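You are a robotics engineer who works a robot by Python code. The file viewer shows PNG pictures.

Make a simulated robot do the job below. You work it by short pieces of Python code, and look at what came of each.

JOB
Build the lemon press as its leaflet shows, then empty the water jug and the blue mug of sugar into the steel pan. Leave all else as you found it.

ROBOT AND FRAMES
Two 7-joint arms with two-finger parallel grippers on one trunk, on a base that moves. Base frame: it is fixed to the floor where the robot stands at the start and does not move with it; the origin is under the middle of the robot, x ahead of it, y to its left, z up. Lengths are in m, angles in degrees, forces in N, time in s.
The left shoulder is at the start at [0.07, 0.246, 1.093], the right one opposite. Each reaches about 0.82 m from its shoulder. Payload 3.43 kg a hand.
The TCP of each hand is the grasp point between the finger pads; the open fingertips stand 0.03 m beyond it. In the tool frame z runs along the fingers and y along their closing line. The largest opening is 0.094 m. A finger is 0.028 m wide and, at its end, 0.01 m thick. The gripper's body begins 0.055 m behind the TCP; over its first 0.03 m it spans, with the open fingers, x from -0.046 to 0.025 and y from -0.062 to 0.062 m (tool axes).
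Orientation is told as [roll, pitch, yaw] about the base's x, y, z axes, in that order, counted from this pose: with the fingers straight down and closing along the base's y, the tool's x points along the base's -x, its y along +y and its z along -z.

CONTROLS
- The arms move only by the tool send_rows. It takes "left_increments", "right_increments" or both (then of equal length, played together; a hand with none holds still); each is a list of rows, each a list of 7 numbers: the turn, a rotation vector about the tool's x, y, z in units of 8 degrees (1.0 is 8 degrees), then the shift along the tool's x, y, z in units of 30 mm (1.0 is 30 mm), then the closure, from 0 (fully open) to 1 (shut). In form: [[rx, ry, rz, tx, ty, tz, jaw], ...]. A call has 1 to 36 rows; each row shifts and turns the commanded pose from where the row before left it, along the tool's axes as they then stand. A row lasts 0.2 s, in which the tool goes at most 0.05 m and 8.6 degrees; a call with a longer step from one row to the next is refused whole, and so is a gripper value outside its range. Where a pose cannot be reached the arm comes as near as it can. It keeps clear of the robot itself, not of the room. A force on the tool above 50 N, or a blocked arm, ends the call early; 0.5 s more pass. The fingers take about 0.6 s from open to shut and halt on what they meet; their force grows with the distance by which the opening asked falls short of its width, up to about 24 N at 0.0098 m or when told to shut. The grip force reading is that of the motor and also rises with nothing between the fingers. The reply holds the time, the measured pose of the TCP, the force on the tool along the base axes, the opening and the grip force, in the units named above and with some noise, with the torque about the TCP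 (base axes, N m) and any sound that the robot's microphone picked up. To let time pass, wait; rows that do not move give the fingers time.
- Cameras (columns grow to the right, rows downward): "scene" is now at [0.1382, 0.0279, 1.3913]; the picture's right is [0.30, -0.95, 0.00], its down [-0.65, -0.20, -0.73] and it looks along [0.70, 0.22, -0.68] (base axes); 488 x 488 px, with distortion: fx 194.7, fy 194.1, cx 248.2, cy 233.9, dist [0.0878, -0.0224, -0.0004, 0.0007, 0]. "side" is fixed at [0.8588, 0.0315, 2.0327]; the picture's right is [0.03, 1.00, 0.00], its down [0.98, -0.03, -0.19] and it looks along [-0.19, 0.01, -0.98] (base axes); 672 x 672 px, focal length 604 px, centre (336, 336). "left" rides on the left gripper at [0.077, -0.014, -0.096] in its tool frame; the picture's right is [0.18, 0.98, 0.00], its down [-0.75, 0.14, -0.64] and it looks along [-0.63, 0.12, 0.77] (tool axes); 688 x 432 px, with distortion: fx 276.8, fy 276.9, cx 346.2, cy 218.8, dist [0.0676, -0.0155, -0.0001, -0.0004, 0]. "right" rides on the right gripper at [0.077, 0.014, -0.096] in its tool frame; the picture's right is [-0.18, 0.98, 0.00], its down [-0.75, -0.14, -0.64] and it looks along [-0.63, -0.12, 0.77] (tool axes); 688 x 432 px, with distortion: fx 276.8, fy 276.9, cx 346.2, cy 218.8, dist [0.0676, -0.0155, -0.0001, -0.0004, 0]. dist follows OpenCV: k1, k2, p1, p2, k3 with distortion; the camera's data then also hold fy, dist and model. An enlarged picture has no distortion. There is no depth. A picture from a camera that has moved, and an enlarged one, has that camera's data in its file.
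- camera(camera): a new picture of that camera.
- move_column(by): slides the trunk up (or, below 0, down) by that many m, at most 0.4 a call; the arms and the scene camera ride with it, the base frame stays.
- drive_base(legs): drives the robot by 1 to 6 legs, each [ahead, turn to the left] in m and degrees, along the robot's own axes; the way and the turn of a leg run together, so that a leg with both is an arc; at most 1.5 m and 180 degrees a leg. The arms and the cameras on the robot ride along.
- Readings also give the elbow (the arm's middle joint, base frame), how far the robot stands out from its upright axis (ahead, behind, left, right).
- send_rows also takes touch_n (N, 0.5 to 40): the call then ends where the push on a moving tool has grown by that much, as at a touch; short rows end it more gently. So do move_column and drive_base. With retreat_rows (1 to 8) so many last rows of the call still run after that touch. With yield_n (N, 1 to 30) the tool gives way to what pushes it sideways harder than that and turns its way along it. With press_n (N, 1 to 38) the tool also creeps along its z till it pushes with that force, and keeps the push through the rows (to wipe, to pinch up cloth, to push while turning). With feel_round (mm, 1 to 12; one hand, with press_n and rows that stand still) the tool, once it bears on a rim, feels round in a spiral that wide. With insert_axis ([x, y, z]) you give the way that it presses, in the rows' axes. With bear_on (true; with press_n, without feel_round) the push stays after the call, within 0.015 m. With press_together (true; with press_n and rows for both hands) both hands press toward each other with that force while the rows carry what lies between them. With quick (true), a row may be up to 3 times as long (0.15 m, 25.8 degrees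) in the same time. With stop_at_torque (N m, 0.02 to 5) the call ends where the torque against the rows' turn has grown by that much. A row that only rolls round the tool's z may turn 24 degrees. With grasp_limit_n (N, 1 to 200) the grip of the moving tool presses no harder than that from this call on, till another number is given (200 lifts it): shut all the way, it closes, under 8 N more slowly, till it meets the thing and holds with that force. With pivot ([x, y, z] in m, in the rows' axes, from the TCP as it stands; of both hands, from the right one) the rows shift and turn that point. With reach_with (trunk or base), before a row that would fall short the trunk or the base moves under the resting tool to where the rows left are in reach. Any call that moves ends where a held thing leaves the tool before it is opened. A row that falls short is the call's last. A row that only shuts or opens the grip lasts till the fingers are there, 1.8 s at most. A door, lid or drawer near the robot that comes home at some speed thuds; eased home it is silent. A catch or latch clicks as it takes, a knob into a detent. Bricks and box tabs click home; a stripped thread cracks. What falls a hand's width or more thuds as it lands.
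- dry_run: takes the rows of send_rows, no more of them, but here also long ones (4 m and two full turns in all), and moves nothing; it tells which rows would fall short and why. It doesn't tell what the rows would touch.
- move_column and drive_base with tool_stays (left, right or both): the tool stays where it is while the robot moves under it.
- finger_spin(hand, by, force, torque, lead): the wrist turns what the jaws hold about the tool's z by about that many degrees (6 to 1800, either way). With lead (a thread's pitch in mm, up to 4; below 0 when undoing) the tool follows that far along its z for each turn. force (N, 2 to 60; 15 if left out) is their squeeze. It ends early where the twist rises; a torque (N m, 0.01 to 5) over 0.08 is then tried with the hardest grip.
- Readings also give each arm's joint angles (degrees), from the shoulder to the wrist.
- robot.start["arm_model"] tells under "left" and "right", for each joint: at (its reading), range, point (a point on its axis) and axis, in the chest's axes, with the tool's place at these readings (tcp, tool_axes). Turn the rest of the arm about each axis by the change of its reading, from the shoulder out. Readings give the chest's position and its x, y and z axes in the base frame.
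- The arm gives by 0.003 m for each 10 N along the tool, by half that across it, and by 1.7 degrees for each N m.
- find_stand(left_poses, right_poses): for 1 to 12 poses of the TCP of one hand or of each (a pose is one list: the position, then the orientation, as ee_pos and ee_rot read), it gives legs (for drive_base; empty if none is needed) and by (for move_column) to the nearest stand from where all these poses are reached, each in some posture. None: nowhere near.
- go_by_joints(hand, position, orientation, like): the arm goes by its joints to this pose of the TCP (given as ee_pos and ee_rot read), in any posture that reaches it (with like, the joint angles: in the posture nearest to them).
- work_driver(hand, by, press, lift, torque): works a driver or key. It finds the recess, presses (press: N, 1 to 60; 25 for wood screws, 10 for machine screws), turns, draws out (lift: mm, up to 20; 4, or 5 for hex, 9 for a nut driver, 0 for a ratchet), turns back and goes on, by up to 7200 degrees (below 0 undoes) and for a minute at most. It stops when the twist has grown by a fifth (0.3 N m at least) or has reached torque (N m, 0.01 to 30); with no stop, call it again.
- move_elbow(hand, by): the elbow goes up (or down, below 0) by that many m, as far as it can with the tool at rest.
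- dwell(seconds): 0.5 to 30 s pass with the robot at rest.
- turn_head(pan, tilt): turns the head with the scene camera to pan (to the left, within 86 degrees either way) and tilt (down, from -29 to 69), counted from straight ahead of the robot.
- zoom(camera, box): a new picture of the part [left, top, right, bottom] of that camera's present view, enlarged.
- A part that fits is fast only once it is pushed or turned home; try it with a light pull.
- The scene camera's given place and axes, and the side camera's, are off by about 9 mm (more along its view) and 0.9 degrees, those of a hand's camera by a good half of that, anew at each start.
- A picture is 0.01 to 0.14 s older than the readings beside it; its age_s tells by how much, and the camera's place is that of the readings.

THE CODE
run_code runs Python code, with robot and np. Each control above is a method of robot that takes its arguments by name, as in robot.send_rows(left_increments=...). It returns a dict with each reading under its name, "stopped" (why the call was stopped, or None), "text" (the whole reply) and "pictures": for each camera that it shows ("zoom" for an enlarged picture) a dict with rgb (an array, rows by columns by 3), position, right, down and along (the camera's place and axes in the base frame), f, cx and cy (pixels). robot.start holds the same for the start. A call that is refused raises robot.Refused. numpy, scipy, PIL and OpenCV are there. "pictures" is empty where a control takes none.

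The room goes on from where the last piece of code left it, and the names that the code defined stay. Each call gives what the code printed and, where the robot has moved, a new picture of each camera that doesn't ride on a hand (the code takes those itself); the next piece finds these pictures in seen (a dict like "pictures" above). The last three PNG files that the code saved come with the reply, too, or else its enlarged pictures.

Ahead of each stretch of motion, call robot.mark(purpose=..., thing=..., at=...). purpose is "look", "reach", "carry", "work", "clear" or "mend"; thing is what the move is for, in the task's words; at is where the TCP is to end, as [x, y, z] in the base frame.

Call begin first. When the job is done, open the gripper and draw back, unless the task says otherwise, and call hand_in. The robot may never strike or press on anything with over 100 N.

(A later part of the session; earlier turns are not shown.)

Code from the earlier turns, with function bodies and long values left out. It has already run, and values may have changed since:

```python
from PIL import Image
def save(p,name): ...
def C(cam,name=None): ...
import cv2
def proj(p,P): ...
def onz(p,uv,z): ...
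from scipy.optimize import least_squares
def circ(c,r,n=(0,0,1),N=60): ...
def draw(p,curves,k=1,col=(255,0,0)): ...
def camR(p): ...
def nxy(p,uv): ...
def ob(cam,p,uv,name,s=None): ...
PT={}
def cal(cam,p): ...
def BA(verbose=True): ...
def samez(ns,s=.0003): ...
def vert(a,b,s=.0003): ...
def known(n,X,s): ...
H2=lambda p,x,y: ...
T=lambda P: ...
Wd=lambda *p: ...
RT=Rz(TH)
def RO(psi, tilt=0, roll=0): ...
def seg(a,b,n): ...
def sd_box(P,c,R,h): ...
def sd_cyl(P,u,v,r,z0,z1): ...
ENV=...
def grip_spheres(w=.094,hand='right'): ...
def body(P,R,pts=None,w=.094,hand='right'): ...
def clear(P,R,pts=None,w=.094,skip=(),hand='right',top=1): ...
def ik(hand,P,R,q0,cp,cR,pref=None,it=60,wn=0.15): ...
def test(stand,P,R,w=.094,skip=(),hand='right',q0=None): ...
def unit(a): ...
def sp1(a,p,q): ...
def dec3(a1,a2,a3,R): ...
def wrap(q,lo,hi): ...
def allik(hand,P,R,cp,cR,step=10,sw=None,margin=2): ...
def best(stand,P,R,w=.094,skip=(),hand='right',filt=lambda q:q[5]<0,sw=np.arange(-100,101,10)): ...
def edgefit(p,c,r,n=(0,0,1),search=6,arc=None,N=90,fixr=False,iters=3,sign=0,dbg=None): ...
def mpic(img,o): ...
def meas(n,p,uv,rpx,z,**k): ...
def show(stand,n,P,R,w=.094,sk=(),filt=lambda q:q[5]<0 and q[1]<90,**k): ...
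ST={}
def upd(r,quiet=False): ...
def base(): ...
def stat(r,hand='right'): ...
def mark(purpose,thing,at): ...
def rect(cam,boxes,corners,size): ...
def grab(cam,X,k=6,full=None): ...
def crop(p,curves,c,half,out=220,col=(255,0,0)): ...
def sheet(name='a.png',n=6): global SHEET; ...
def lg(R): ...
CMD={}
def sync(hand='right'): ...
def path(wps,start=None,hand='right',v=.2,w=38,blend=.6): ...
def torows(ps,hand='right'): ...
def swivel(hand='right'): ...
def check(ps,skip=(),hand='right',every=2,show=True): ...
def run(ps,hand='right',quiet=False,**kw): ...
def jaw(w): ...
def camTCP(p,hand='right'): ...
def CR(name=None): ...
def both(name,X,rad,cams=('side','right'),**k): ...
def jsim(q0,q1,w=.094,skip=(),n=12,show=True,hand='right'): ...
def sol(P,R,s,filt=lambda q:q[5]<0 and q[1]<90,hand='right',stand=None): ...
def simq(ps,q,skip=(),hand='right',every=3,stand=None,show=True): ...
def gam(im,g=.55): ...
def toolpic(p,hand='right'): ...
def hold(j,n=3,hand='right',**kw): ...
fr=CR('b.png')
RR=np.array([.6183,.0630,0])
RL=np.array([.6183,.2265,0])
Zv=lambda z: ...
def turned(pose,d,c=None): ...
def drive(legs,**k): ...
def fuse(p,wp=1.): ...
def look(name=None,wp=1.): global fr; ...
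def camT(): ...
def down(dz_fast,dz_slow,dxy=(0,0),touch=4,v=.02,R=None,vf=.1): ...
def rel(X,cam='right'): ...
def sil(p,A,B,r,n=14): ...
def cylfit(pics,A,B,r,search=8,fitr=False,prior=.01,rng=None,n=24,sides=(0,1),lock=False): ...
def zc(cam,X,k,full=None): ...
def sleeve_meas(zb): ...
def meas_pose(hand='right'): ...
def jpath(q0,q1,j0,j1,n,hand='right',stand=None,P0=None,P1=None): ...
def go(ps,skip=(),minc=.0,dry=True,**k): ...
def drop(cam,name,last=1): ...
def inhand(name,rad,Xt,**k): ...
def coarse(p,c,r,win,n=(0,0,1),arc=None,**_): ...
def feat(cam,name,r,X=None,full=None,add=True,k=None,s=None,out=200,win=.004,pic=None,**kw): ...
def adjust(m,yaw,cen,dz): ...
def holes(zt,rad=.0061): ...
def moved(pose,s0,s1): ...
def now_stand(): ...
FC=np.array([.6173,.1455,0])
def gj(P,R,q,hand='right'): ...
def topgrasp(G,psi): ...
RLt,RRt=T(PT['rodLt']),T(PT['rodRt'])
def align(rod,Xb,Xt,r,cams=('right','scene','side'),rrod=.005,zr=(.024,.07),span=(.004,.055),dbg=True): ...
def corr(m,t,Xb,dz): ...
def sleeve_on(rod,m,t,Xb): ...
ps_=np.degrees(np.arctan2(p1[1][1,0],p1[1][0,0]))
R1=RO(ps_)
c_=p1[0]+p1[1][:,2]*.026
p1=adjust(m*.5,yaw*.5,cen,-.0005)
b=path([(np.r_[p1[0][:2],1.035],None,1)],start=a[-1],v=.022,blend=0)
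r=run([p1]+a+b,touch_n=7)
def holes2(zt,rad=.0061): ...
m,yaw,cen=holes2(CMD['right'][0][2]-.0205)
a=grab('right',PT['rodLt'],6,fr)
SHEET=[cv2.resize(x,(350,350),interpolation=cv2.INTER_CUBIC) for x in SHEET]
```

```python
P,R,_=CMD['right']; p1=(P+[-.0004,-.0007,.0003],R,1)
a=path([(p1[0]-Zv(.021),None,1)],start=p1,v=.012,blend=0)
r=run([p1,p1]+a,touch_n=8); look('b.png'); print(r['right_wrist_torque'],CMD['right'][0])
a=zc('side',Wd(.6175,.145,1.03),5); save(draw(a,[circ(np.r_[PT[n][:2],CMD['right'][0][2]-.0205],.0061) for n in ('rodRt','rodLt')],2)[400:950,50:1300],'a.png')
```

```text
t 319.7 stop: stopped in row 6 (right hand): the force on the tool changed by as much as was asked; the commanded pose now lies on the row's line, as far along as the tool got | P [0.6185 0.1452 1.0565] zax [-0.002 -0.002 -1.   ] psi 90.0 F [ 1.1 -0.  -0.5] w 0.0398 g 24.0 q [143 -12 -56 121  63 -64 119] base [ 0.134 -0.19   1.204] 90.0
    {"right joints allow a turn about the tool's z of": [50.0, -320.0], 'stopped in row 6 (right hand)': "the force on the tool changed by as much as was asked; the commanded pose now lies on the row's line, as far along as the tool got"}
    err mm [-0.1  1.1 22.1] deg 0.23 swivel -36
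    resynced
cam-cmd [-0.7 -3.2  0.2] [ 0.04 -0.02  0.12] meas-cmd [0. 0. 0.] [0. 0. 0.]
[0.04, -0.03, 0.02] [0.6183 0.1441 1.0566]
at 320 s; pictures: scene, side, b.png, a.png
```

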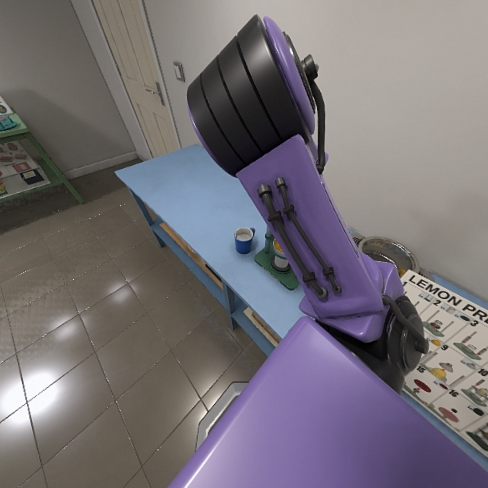

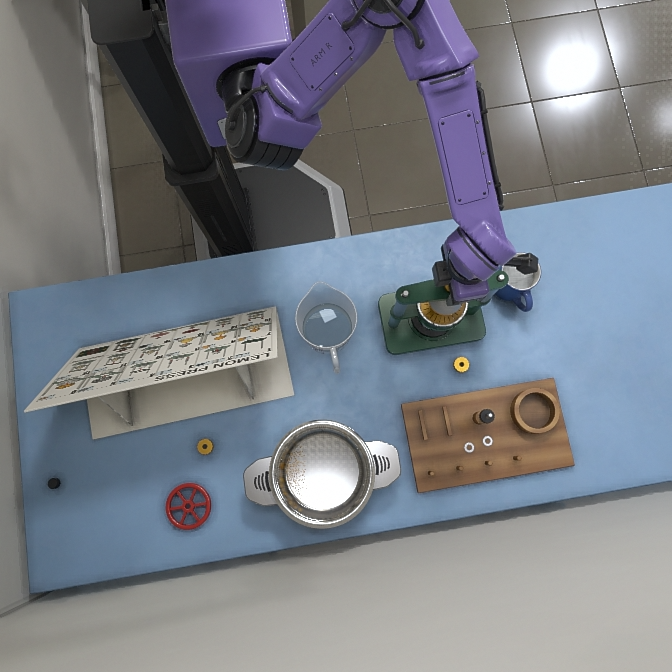

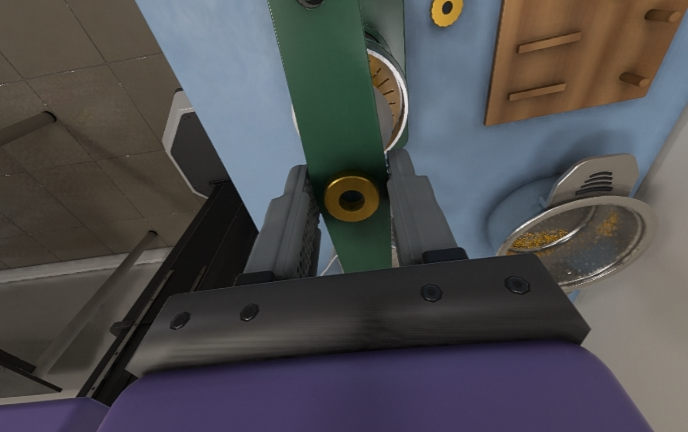

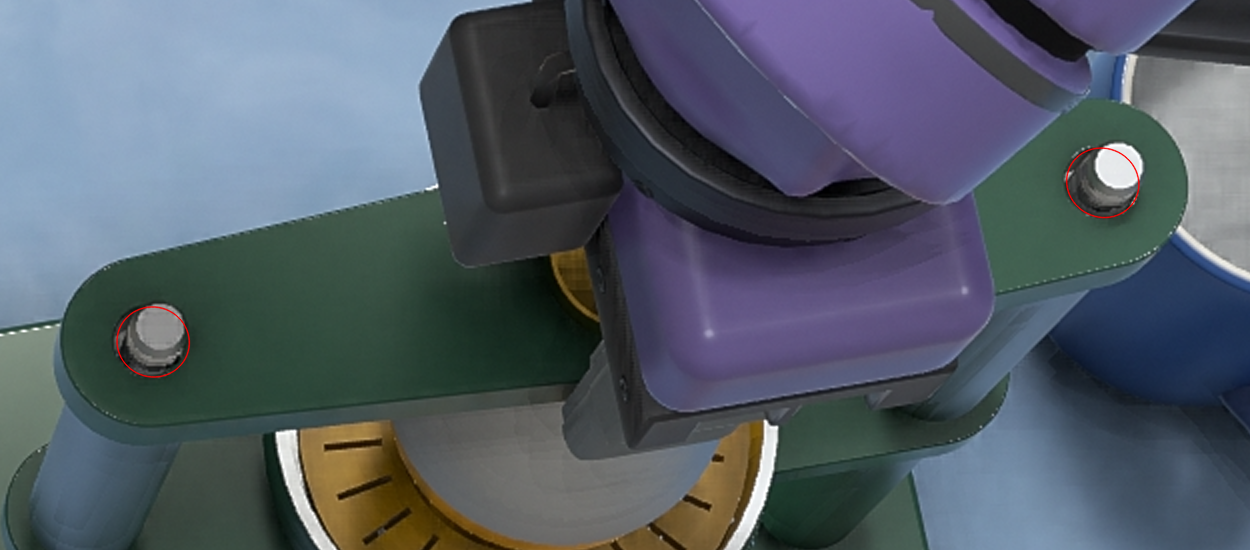

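```python
def holeview(zt,rads=(.0061,)):
    out=[]
    for n in ('rodRt','rodLt'):
        X=np.r_[PT[n][:2],zt]; p=zc('side',X,6); out.append(gam(crop(p,[circ(X,r_,N=36) for r_ in rads],X,35,500),.7))
    save(np.hstack(out),'a.png')
holeview(CMD['right'][0][2]-.0205)
```

```text
at 320 s; pictures: a.png
```

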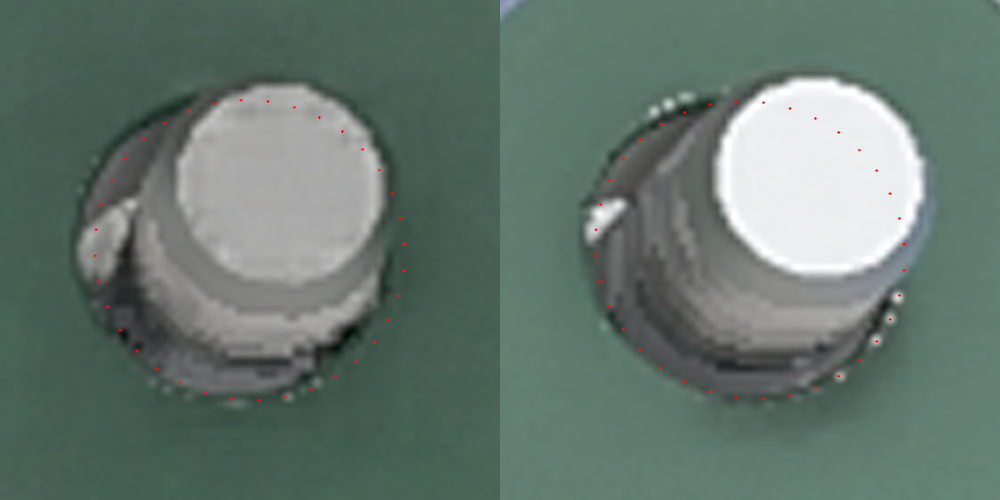

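```python
P,R,_=CMD['right']; p1=(P+[.00015,.00028,.0002],R,1)
a=path([(p1[0]-Zv(.022),None,1)],start=p1,v=.012,blend=0)
r=run([p1,p1]+a,touch_n=8); look(); print(r['right_wrist_torque'],CMD['right'][0])
holeview(CMD['right'][0][2]-.0205)
```

```text
t 321.4 stop: stopped in row 6 (right hand): the force on the tool changed by as much as was asked; the commanded pose now lies on the row's line, as far along as the tool got | P [0.6185 0.1452 1.0565] zax [-0.002 -0.002 -1.   ] psi 90.0 F [ 0.4 -0.2 -0.1] w 0.0398 g 24.1 q [143 -11 -56 121  63 -64 119] base [ 0.134 -0.19   1.204] 90.0
    {"right joints allow a turn about the tool's z of": [50.0, -320.0], 'stopped in row 6 (right hand)': "the force on the tool changed by as much as was asked; the commanded pose now lies on the row's line, as far along as the tool got"}
    err mm [ 0.1  0.8 21.7] deg 0.04 swivel -36
    resynced
cam-cmd [-0.6 -3.2  0.2] [0.05 0.   0.13] meas-cmd [0. 0. 0.] [0. 0. 0.]
[0.09, -0.02, -0.01] [0.6183 0.1441 1.0566]
at 321 s; pictures: scene, side, a.png
```

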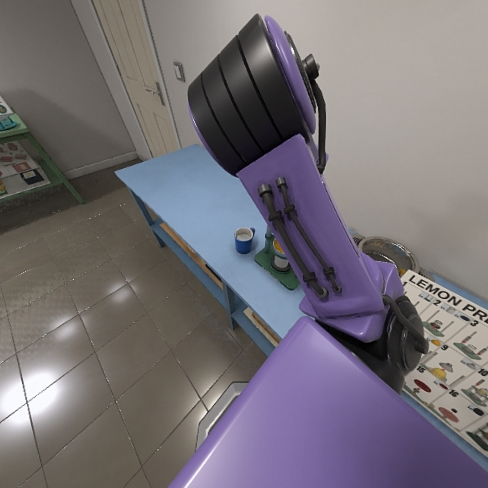

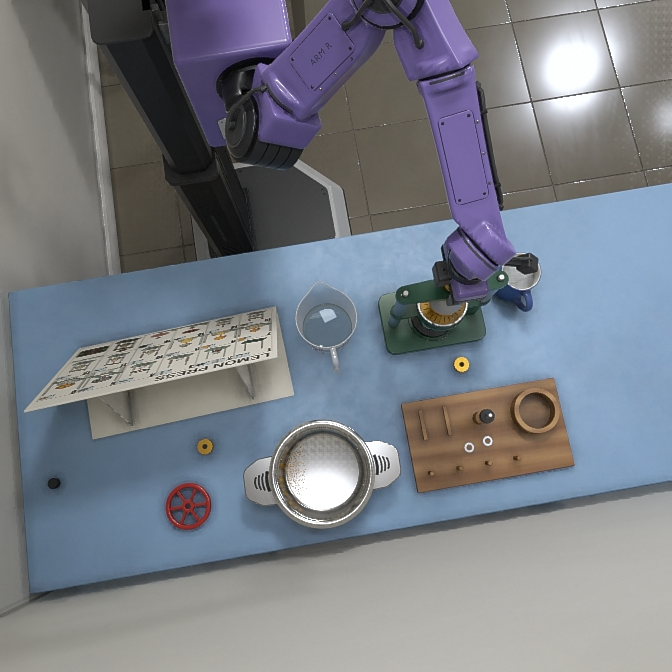

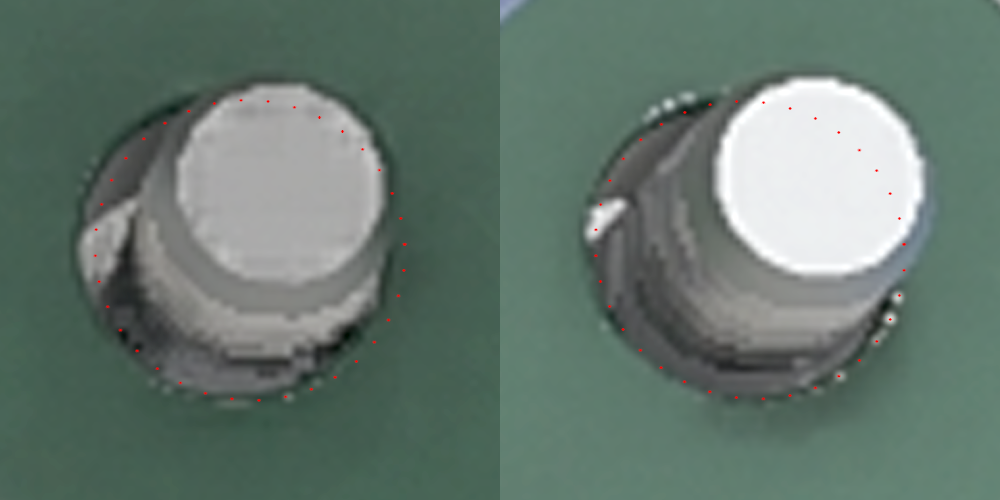

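```python
mark('work','green crossbar',(.6175,.145,1.041))
r=hold(1,3,press_n=9,feel_round=1.2); look('b.png'); print(r['right_wrist_torque'],CMD['right'][0])
holeview(CMD['right'][0][2]-.0205); print(inhand('boss',.0065,(0,0,.012),win=.004)[0]); SHEET=[]
```

```text
t 325.1 stop: stopped in row 3 (right hand): it sank and bears again, or is held from two sides; the commanded pose is now the measured one | P [0.617  0.1444 1.0421] zax [-0.002 -0.007 -1.   ] psi 90.1 F [-1.4  0.1  0.5] w 0.0398 g 23.4 q [142 -10 -54 122  63 -61 118] base [ 0.134 -0.19   1.204] 90.0
    {'left_mean force': [-0.12, 0.04, 0.08], 'right_mean force': [0.4, 0.4, 2.66], "right joints allow a turn about the tool's z of": [60.0, -330.0], 'the right tool went since the first touch': [0.0001, 0.0007, -0.014], 'stopped in row 3 (right hand)': 'it sank and bears again, or is held from two sides; the commanded pose is now the measured one'}
    err mm [ -1.3   0.3 -14.5] deg 0.32 swivel -36
    resynced
cam-cmd [ 1.  -1.   0.3] [ 0.15  0.01 -0.02] meas-cmd [0. 0. 0.] [0. 0. 0.]
[0.02, 0.03, 0.04] [0.6173 0.1441 1.0422]
right boss [0.6179 0.1423 1.0304] d [-0.1 -1. ] D 13.3 e 0.21
[-0.001  -0.0001  0.012 ]
at 325 s; pictures: scene, side, b.png, a.png
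```

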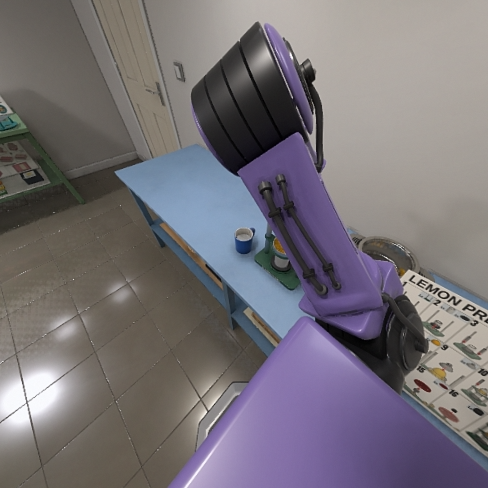

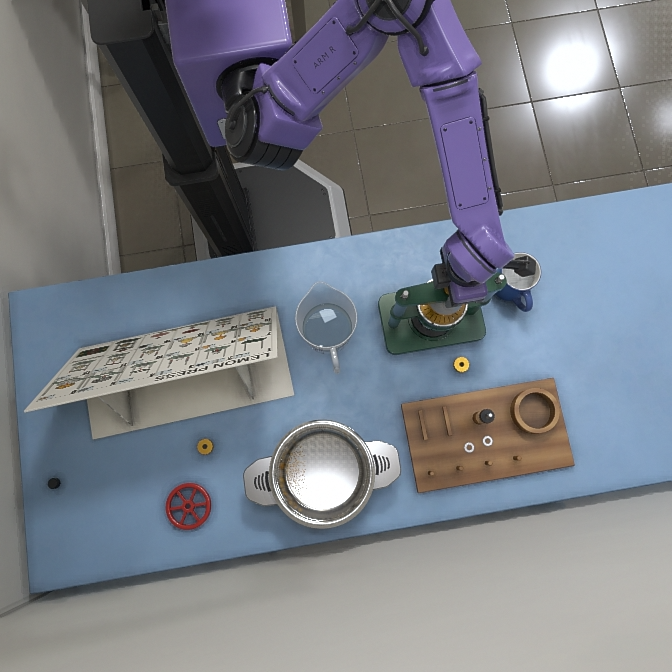

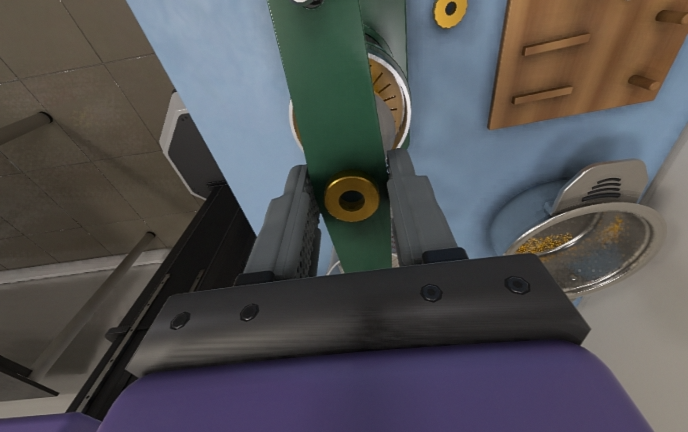

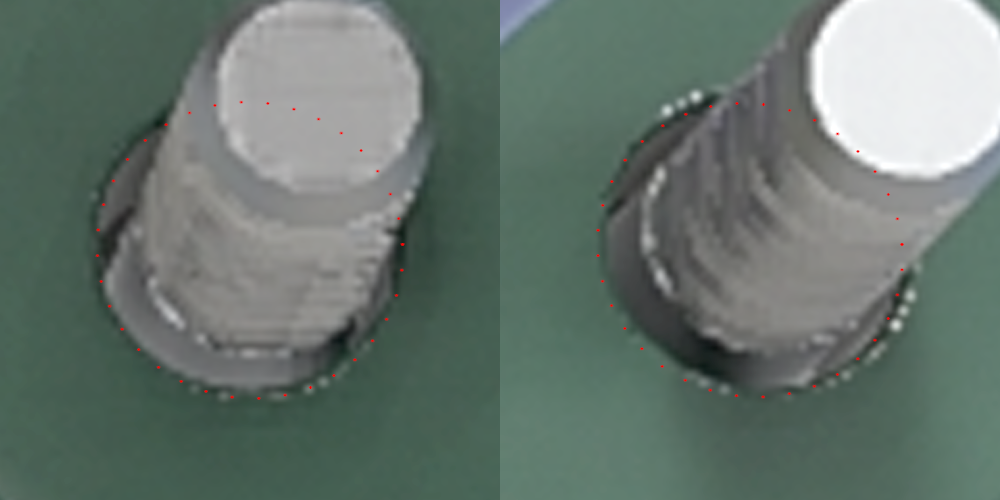

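```python
ENV['bar']=lambda P:np.minimum(sd_box(P,np.array([.6175,.145,1.0157]),np.eye(3),np.array([.019,.097,.006])),sd_cyl(P,.6175,.145,.014,1.02,1.03))
ENV['pegs']=lambda P:sd_box(P,np.array([.928,.166,.805]),np.eye(3),np.array([.005,.092,.016]))
ENV['spindle']=lambda P:np.minimum(sd_cyl(P,.838,.198,.014,.78,.866),sd_cyl(P,.838,.198,.006,.78,.889))
W1,W2=T(PT['w1']),T(PT['w2']); print(W1,W2,[T(PT[n])[2] for n in ['rackNR','rackFL']])
Pn,Rn,_=CMD['right']; s0=now_stand()
a=path([(np.r_[Pn[:2],1.085],None,.45),((.70,.12,1.10),RO(130),.6)],start=(Pn,Rn,.45)); qa=simq(a,ST['right_joint angles'],every=30)
for vv in (-.125,):
    s1=(s0[0],vv,90,s0[3]); G2=np.r_[W2[:2],.82]; G1=np.r_[W1[:2],.82]
    d=path([((.87,.2,1.0),RO(180),.7),(G2+Zv(.05),None,.7),(G2,None,.7)],start=moved(a[-1],s0,s1)); q=simq(d,qa,stand=s1,every=30,skip=['rack'])
    e=path([(G2+Zv(.13),None,.79),((.76,.22,1.10),None,.79),(RL+Zv(1.10),None,.79),(RL+Zv(1.055),None,.79)],start=d[-1]); q=simq(e,q,stand=s1,every=6,skip=['rack'])
    d=path([(RL+Zv(1.10),None,.7),((.76,.2,1.10),None,.7),((.88,.17,.98),RO(180),.7),(G1,None,.7)],start=e[-1]); q=simq(d,q,stand=s1,every=30,skip=['rack'])
    e=path([(G1+Zv(.13),None,.79),((.76,.1,1.10),RO(160),.79),(RR+Zv(1.10),RO(150),.79),(RR+Zv(1.055),None,.79)],start=d[-1]); q=simq(e,q,stand=s1,every=3,skip=['rack'])
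Image.new('RGB',(4,4)).save('n.png')
```

```text
[0.8922 0.1673 0.7914] [0.886  0.2063 0.7914] [np.float64(0.7882922441099829), np.float64(0.7884656718576974)]
   9 [0.7  0.12 1.1 ] [150   2 -62 110  49 -68  82] e0.000 sw-26 (0.062, 'bar', 'hand')
worst (0.007, 'bar', 'hand', 0) rows 10 maxerr 0.000 maxdq 7
   14 [0.886 0.206 0.82 ] [ 97  56 -21  44  36 -61  36] e0.000 sw-17 (0.018, 'spindle', 'hand')
worst (0.018, 'spindle', 'hand', 12) rows 15 maxerr 0.000 maxdq 9
   5 [0.855 0.21  0.986] [137  40 -50  71  33 -65  39] e0.000 sw-13 (0.069, 'spindle', 'hand')
   11 [0.672 0.224 1.1  ] [157   4 -51 109  36 -64  47] e0.000 sw-15 (0.046, 'rodL', 'hand')
   15 [0.618 0.227 1.055] [156   0 -44 119  37 -53  45] e0.000 sw-16 (0.003, 'rodL', 'hand')
worst (0.003, 'rodL', 'hand', 14) rows 16 maxerr 0.000 maxdq 9
   16 [0.892 0.167 0.82 ] [105  61 -23  50  28 -56  33] e0.000 sw-11 (0.014, 'pegs', 'hand')
worst (0.004, 'rodL', 'hand', 0) rows 17 maxerr 0.000 maxdq 8
   2 [0.892 0.167 0.877] [123  57 -38  58  27 -58  33] e0.000 sw-9 (0.028, 'spindle', 'hand')
   5 [0.865 0.154 0.979] [144  43 -57  76  30 -61  36] e0.000 sw-11 (0.067, 'spindle', 'hand')
   8 [0.795 0.118 1.06 ] [156  23 -67  99  33 -61  42] e0.000 sw-13 (0.141, 'bar', 'hand')
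   11 [0.704 0.085 1.1  ] [163   4 -71 121  36 -60  48] e0.000 sw-16 (0.068, 'rodR', 'hand')
   14 [0.623 0.064 1.076] [165  -8 -68 139  38 -53  48] e0.000 sw-17 (0.003, 'rodR', 'hand')
   16 [0.618 0.063 1.055] [164  -5 -67 141  38 -47  46] e0.000 sw-17 (0.004, 'rodR', 'hand')
worst (0.003, 'rodR', 'hand', 14) rows 17 maxerr 0.000 maxdq 9
at 325 s; pictures: none, as the robot has not moved
```

```python
mark('clear','green crossbar',(Pn[0],Pn[1],1.085)); hold(.45,1,quiet=True)
G2=np.r_[W2[:2],.819]; mark('reach','first washer',G2)
go(path([(np.r_[Pn[:2],1.088],None,.45),((.70,.12,1.10),RO(130),.6)],v=.17))
drive([[-.128-now_stand()[1],0]])
go(path([((.87,.2,1.0),RO(180),.68),(G2+Zv(.03),None,.68)],v=.18),skip=['rack']); look('b.png')
c,_=feat('right','w2',.00545,full=fr); feat('right','w2o',.01,X=c,full=fr,add=False); c1,_=feat('right','w1',.00545,full=fr);print(camTCP(fr)[0],CMD['right'][0])
fs=C('scene'); b=grab('scene',Wd(FC+Zv(1.0)),5,fs); sheet('a.png'); save(b,'c.png')
```

```text
worst (0.007, 'bar', 'hand', 0) rows 10 maxerr 0.000 maxdq 7
t 328.2 stop: None | P [0.7013 0.1201 1.0994] zax [-0.001 -0.001 -1.   ] psi 130.1 F [-0.7 -0.1 -0.9] w 0.0382 g 0.0 q [150   3 -62 109  49 -68  82] base [ 0.134 -0.19   1.205] 90.0
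    {"right joints allow a turn about the tool's z of": [100.0, -270.0]}
    err mm [ 1.3  0.1 -0.6] deg 0.11 swivel -26
t 330.2 stop: None | P [0.7011 0.1845 1.0983] zax [-0.001 -0.001 -1.   ] psi 130.1 F [-0.7  0.5 -0.2] w 0.0382 g 0.1 q [150   3 -62 109  49 -68  82] base [ 0.135 -0.126  1.203] 90.0
worst (0.019, 'spindle', 'hand', 11) rows 14 maxerr 0.000 maxdq 7
t 333.5 stop: None | P [0.8859 0.2049 0.8497] zax [-0.003  0.    -1.   ] psi 179.8 F [-0.3  0.7  0.6] w 0.0302 g 0.1 q [106  56 -27  48  33 -62  38] base [ 0.134 -0.127  1.205] 90.0
    {"right joints allow a turn about the tool's z of": [140.0, -230.0]}
    err mm [-0.1 -1.5  0.7] deg 0.32 swivel -14
cam-cmd [ 0.7 -0.7  1.7] [-0.15  0.16 -0.33] meas-cmd [-0.1 -1.5  0.7] [ 0.    0.2  -0.25]
right w2 [0.8873 0.2069 0.7914] d [1.3 0.5] D 10.7 e 0.23
right w2o [0.8873 0.2069 0.7914] d [ 0. -0.] D 20.0 e 0.24
right w1 [0.8935 0.1676 0.7914] d [1.2 0.3] D 11.0 e 0.42
[0.8867 0.2056 0.8507] [0.8862 0.2056 0.8498]
at 333 s; pictures: scene, side, b.png, a.png, c.png
```

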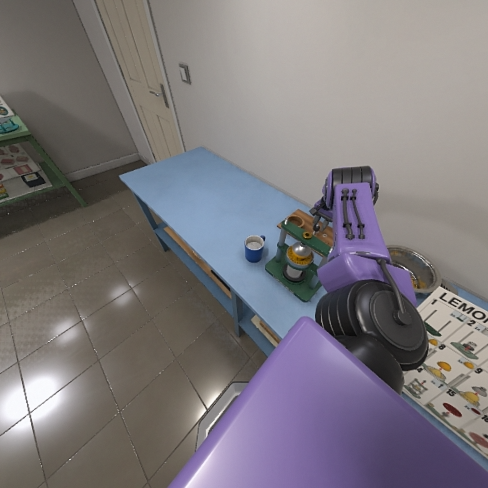

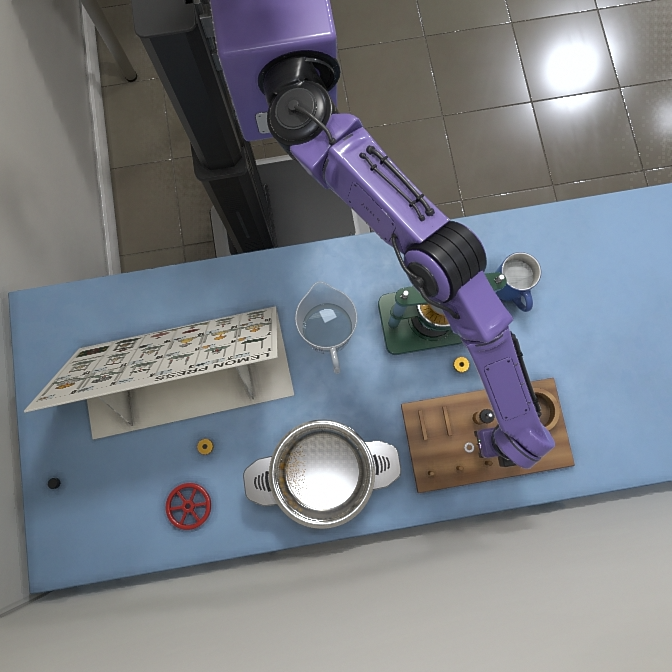

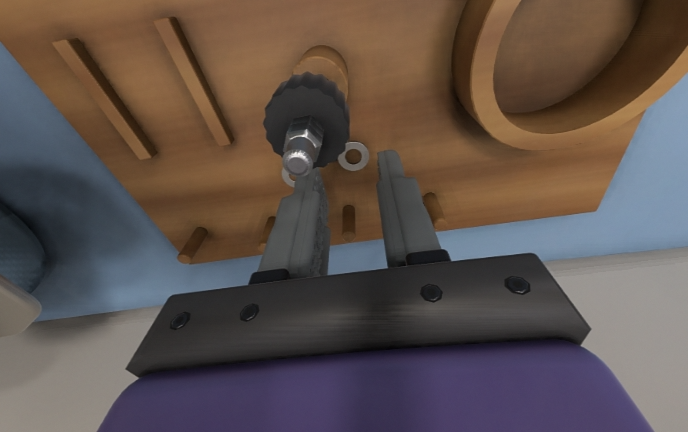

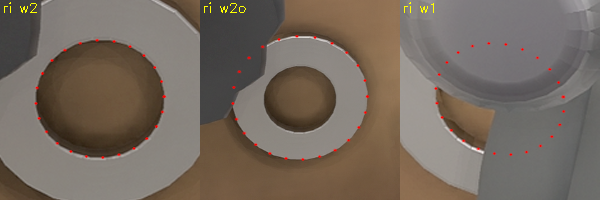

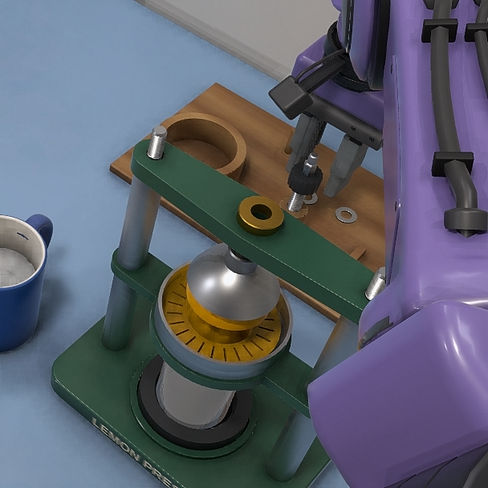

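```python
import inspect
drop('right','w1')
mark('reach','first washer',(0.8866,0.2067,0.819))
run(path([((0.8865,0.2064,0.826),RO(180),None)],v=.06,blend=.3),quiet=True)
r=run(path([((0.8865,0.2064,0.815),None,None)],v=.012,blend=0),touch_n=3)
look('a.png'); print(camTCP(fr)[0])
```

```text
t 336.6 stop: stopped in row 5 (right hand): the force on the tool changed by as much as was asked; the commanded pose now lies on the row's line, as far along as the tool got | P [0.8855 0.2064 0.8204] zax [ 0.    -0.002 -1.   ] psi 180.1 F [ 0.3 -0.4  0.2] w 0.0302 g 0.0 q [ 96  57 -19  42  35 -61  37] base [ 0.134 -0.127  1.205] 90.0
    {"right joints allow a turn about the tool's z of": [140.0, -230.0], 'stopped in row 5 (right hand)': "the force on the tool changed by as much as was asked; the commanded pose now lies on the row's line, as far along as the tool got"}
    err mm [-1.  -0.   5.4] deg 0.18 swivel -15
    resynced
cam-cmd [ 1.1  0.1 -1.4] [ 0.14 -0.05  0.01] meas-cmd [0. 0. 0.] [0. 0. 0.]
[0.8865 0.2065 0.819 ]
at 337 s; pictures: scene, side, a.png
```

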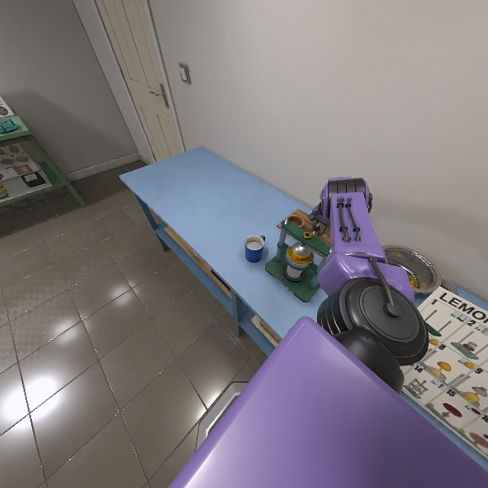

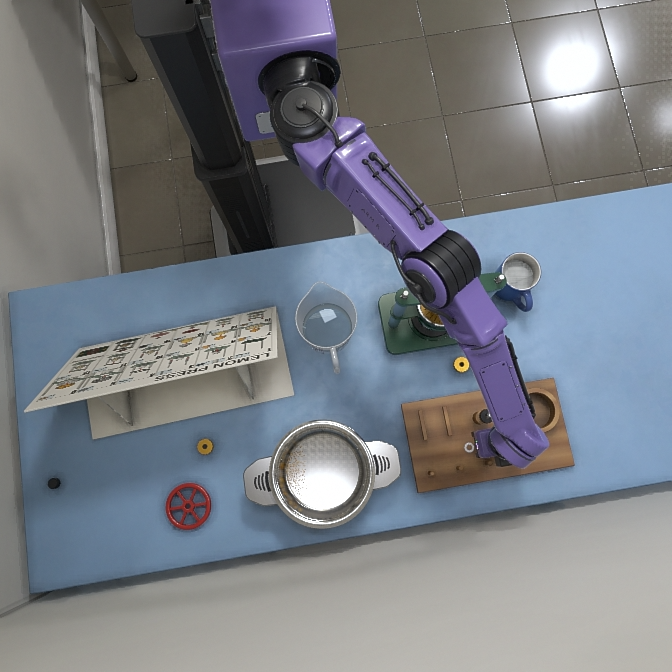

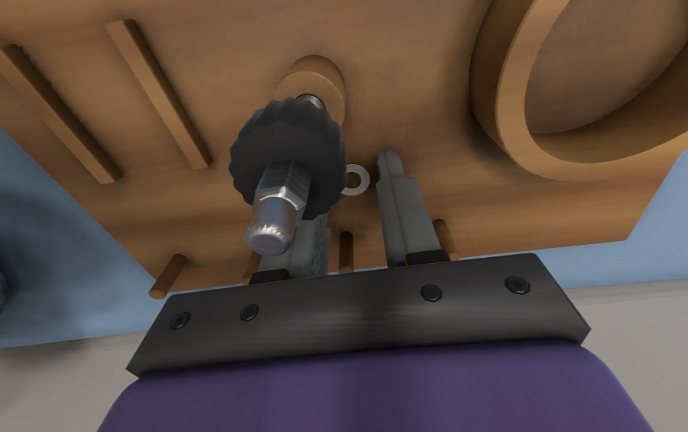

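```python
CMD['right']=[np.array([0.8865,0.2064,0.8189]),RO(180),CMD['right'][2]]
r=hold(1,1,grasp_limit_n=15)
look('a.png'); print(camTCP(fr)[0])
```

```text
t 337.4 stop: None | P [0.8853 0.2062 0.8204] zax [ 0.    -0.002 -1.   ] psi 180.1 F [-0.4 -0.3  2.6] w 0.0178 g 14.0 q [ 96  57 -19  42  35 -61  37] base [ 0.134 -0.127  1.205] 90.0
    {'left_mean force': [-0.09, -0.06, 0.02], 'right_mean force': [-0.27, -0.22, 0.21], "right joints allow a turn about the tool's z of": [140.0, -230.0]}
    err mm [-1.2 -0.2  1.5] deg 0.18 swivel -15
cam-cmd [-0.  0.  0.] [ 0.03 -0.03  0.18] meas-cmd [-1.2 -0.2  1.5] [-0.1  -0.    0.15]
[0.8865 0.2064 0.8189]
at 337 s; pictures: scene, side, a.png
```

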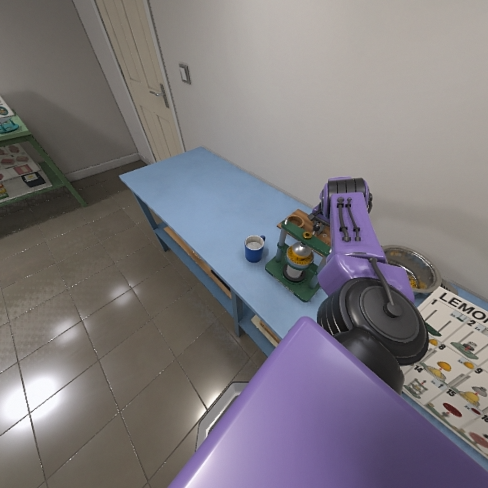

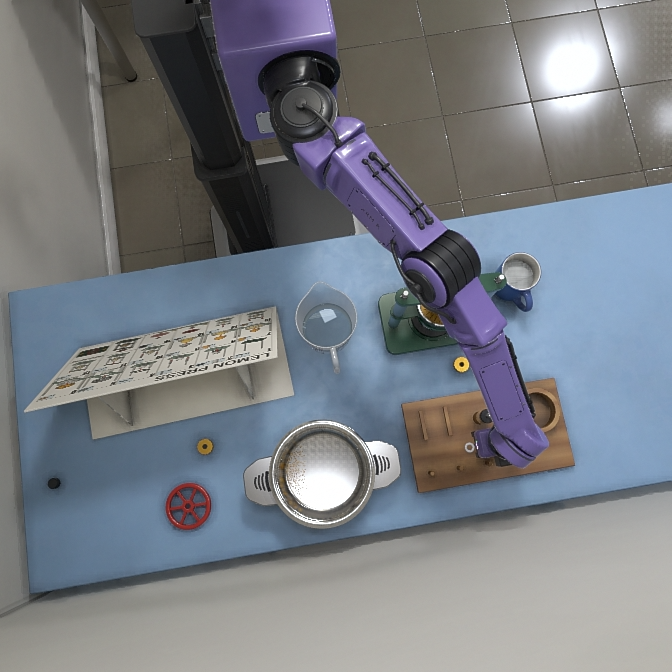

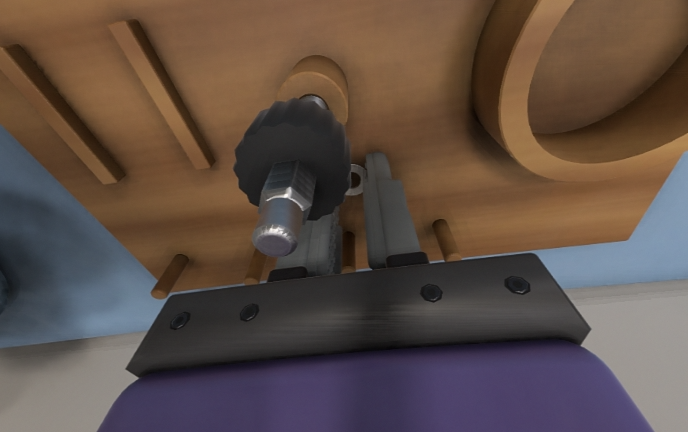

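```python
P0=CMD['right'][0]
mark('carry','first washer',(RL[0],RL[1],1.053))
ps=path([(P0+Zv(.03),None,None,.08),(P0+Zv(.13),None,None),((0.76,0.22,1.10),None,None),((RL[0]+.01,RL[1],1.10),None,None),((RL[0],RL[1],1.084),None,None,.06)],v=.2)
r=go(ps,skip=('spindle','pegs','board','table','rodL','bar'))
look('a.png'); print(camTCP(fr)[0])
SHEET.clear()
print(inhand('w',.010,(0,0,.0272),win=.002))
feat('right','rodLt',.0045,full=fr,add=False,win=.002)
sheet('b.png')
```

```text
worst (0.003, 'rack', 'hand', 0) rows 18 maxerr 0.000 maxdq 8
t 341.5 stop: None | P [0.6189 0.2265 1.0844] zax [ 0.    -0.002 -1.   ] psi 180.1 F [ 0.5 -0.4  0.6] w 0.0179 g 13.8 q [159  -1 -45 117  36 -58  49] base [ 0.134 -0.127  1.205] 90.0
    {"right joints allow a turn about the tool's z of": [140.0, -230.0]}
    err mm [ 0.6 -0.   0.4] deg 0.09 swivel -16
cam-cmd [ 0.1  0.4 -0.3] [ 0.06 -0.    0.01] meas-cmd [ 0.6 -0.   0.4] [-0.08  0.01  0.04]
[0.6184 0.2269 1.0837]
right w [0.6167 0.2271 1.0565] d [-1.8  0.2] D 19.6 e 0.26
(array([0.0018, 0.0002, 0.0272]), np.float64(0.009785274048499722))
right rodLt [0.6156 0.2276 1.0462] d [-1.8  0.7] D 8.8 e 0.42
at 341 s; pictures: scene, side, a.png, b.png
```

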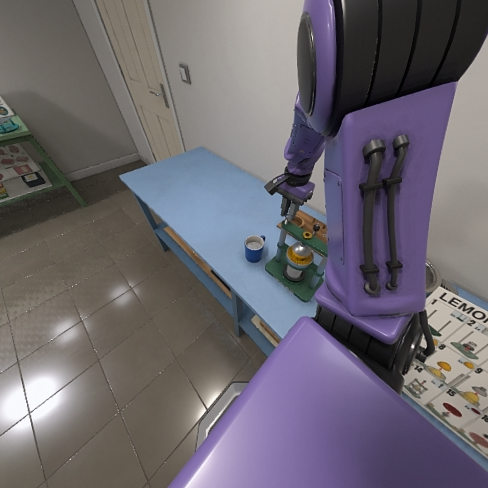

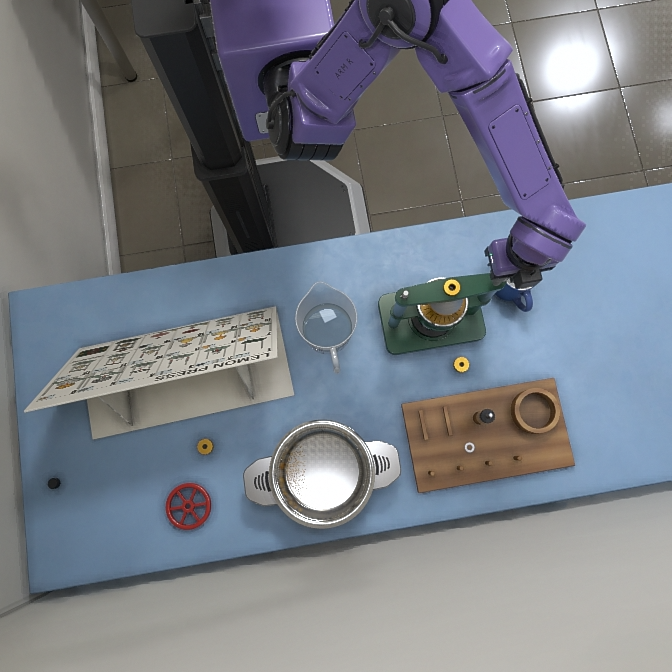

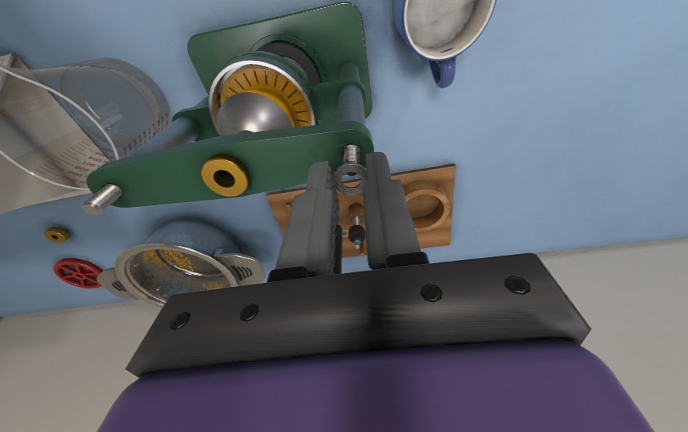

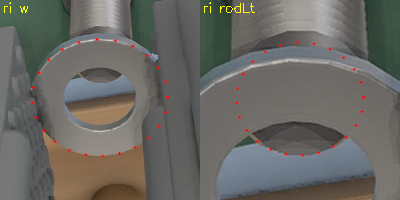

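```python
P,R=camTCP(fr)
Xw=P+R@np.array([0,0,.0272])
p=zc('right',Wd(Xw-Zv(.004)),6,fr)
def tc(r,z,x=0,y=0): return circ(Wd(P+R@np.array([x,y,z])),r,N=36)
im1=gam(crop(p,[tc(.010,.0272),tc(.0053,.0272),tc(.010,.0293),circ(Wd(RLt),.005,N=24),circ(Wd(RLt-Zv(.02)),.005,N=24)],Wd(Xw-Zv(.004)),170,500),.8)
fs=C('scene'); p2=zc('scene',Wd(Xw-Zv(.004)),6,fs)
im2=gam(crop(p2,[tc(.010,.0272)[::3],circ(Wd(RLt),.005,N=10),circ(Wd(RLt-Zv(.02)),.005,N=10)],Wd(Xw-Zv(.004)),70,500),.8)
save(np.hstack([im1,im2]),'a.png')
print(RLt,RL,P)
```

```text
[0.6174 0.2271 1.0462] [0.6183 0.2265 0.    ] [0.6184 0.2269 1.0837]
at 341 s; pictures: a.png
```

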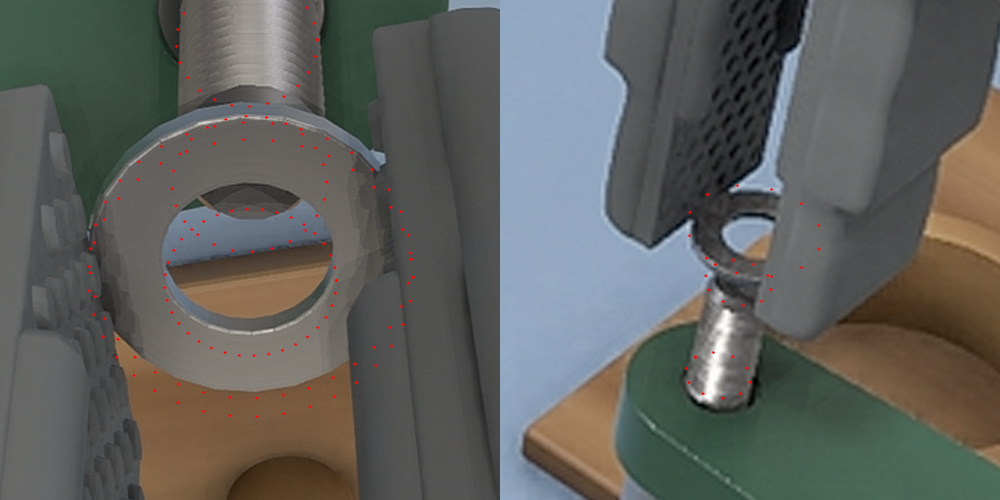

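```python
im1=gam(crop(p,[],Wd(Xw-Zv(.002)),130,700),.8); im2=gam(crop(p2,[],Wd(Xw-Zv(.004)),40,700),.6)
save(np.hstack([im1,im2]),'a.png')
```

```text
at 341 s; pictures: a.png
```

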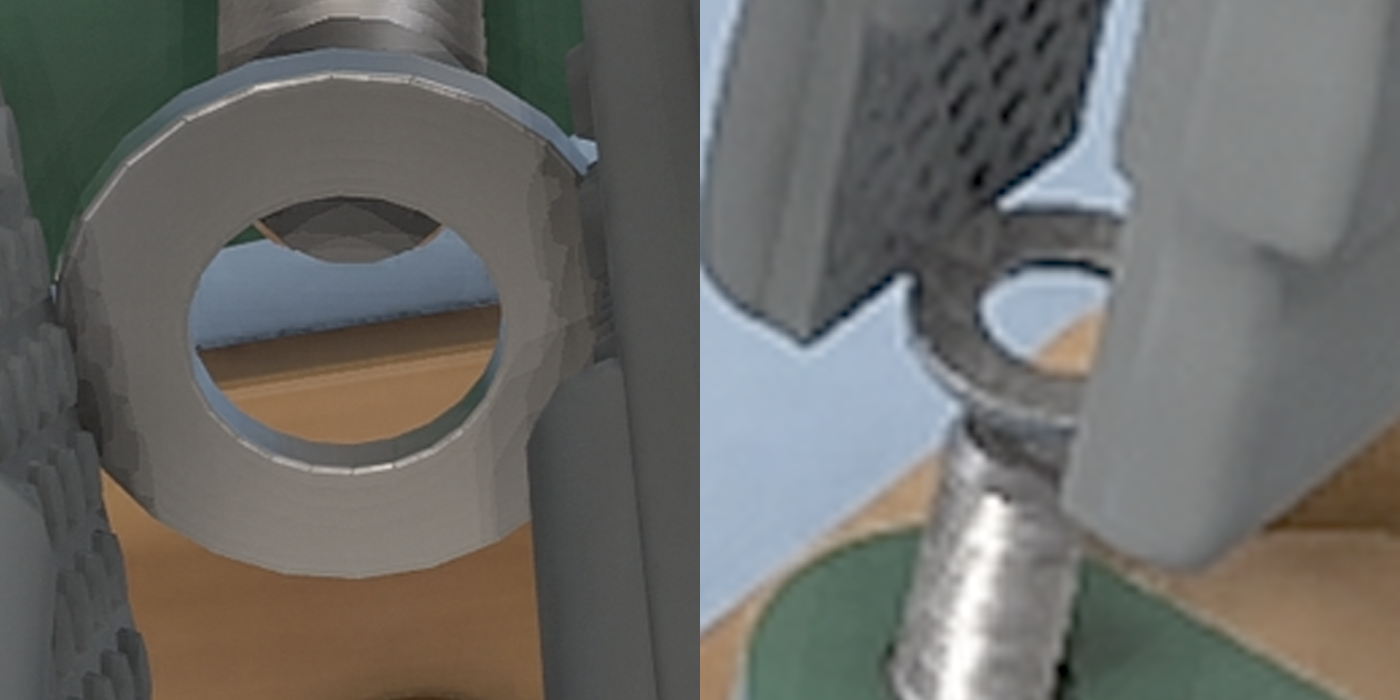

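```python
def uncrop(p,c,half,out,pts):
    uv=proj(p,c)[0]; k=out/(2*half); return uv+(np.array(pts,float)+.5-out/2)/k
def cdist(p,cu,pts):
    q=proj(p,cu); a=q[:-1]; d=q[1:]-a; out=[]
    for x in pts:
        t=np.clip(((x-a)*d).sum(1)/(d*d).sum(1),0,1); e=x-(a+t[:,None]*d); i=np.argmin((e*e).sum(1)); out.append(np.cross(unit(d[i]),e[i]))
    return np.array(out)
c1=Wd(Xw-Zv(.002)); c2=Wd(Xw-Zv(.004))
O=uncrop(p,c1,130,700,[(350,73),(187,115),(85,213),(58,290),(103,470),(235,562),(330,577),(420,571),(490,545),(490,101),(560,153)])
I=uncrop(p,c1,130,700,[(345,196),(257,217),(200,275),(186,340),(200,395),(255,452),(345,472),(420,460),(480,405),(503,330),(490,275),(440,225)])
O2=uncrop(p2,c2,40,700,[(310,210),(410,213),(207,270),(220,340),(270,390),(350,415)])
I2=uncrop(p2,c2,40,700,[(350,258),(290,275),(280,315),(310,358),(370,378)])
def f(x):
    c=Wd(P+R@x[:3]); n=RT@R@np.array([x[3],0,1.])
    return np.r_[cdist(p,circ(c,x[4],n),O),cdist(p,circ(c,x[5],n),I),.5*cdist(p2,circ(c,x[4],n),O2),.5*cdist(p2,circ(c,x[5],n),I2),(x[2]-.0275)/.0007]
so=least_squares(f,[0,0,.0275,0,.01,.0053],x_scale=[1e-3,1e-3,1e-3,.1,1e-3,1e-3]); print((so.x*1000).round(1),so.fun.round(1))
Xwt=so.x[:3]; print('washer',P+R@Xwt)
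for pp in (p,p2):
    o=cylfit([pp],Wd(RLt-Zv(.004)),Wd(RLt-Zv(.018)),.005,search=6,lock=True,prior=.002,fitr=True); print(T(o[0]),o[2:])
o=cylfit([p,p2],Wd(RLt-Zv(.004)),Wd(RLt-Zv(.018)),.005,search=6,lock=True,prior=.002,fitr=True); print(T(o[0]),o[2:])
tip=uncrop(p,c1,130,700,[(350,264),(300,252),(400,256),(275,240),(430,238)])
print([T(onz(p,t,1.0462)) for t in tip])
```

```text
[  1.6   0.1  27.4 -15.9   9.8   5.4] [-0.1  0.2 -0.   0.5 -0.1 -0.   1.1  0.1  0.2 -1.7 -0.3  0.3 -0.4 -0.1
  0.4 -0.3 -0.9  0.2 -1.4  0.4  0.6 -0.1  0.9  0.2 -0.6  0.9  1.4  1.
  0.7  0.   0.6  1.4  0.6 -0.1 -0.2]
washer [0.6168 0.227  1.0563]
[0.6175 0.2273 1.0422] (np.float64(0.004982335224053329), 0.1470079085240506, 40)
[0.6179 0.2261 1.0422] (np.float64(0.004239723988331011), 0.24998942324290196, 30)
[0.6185 0.2272 1.0422] (np.float64(0.005044131762353424), 0.2695455194977498, 73)
[array([0.62  , 0.2268, 1.0462]), array([0.6192, 0.2251, 1.0462]), array([0.62  , 0.2286, 1.0462]), array([0.6186, 0.2243, 1.0462]), array([0.6195, 0.2297, 1.0462])]
at 341 s; pictures: none, as the robot has not moved
```

```python
r=down(0,.0335,touch=2.5,v=.02)
look('a.png'); print(camTCP(fr)[0])
P,R=camTCP(fr); Xw=P+R@Xwt
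p=zc('right',Wd(Xw),6,fr); p2=zc('scene',Wd(Xw),6,C('scene'))
save(np.hstack([gam(crop(p,[circ(Wd(Xw),.0098,N=24)],Wd(Xw),170,500),.8),gam(crop(p2,[],Wd(Xw),60,500),.7)]),'a.png')
```

```text
t 342.9 stop: stopped in row 5 (right hand): the force on the tool changed by as much as was asked; the commanded pose now lies on the row's line, as far along as the tool got | P [0.6186 0.2258 1.0751] zax [ 0.  0. -1.] psi 180.1 F [ 0.3  0.2 -0.5] w 0.0182 g 13.8 q [158   0 -45 118  36 -57  48] base [ 0.133 -0.127  1.205] 90.0
    {"right joints allow a turn about the tool's z of": [140.0, -240.0], 'stopped in row 5 (right hand)': "the force on the tool changed by as much as was asked; the commanded pose now lies on the row's line, as far along as the tool got"}
    err mm [ 0.1 -0.8 24.6] deg 0.04 swivel -15
    resynced
cam-cmd [-0.3 -0.4 -1.5] [ 0.06 -0.    0.02] meas-cmd [0. 0. 0.] [0. 0. 0.]
[0.6183 0.2253 1.0736]
at 343 s; pictures: scene, side, a.png
```

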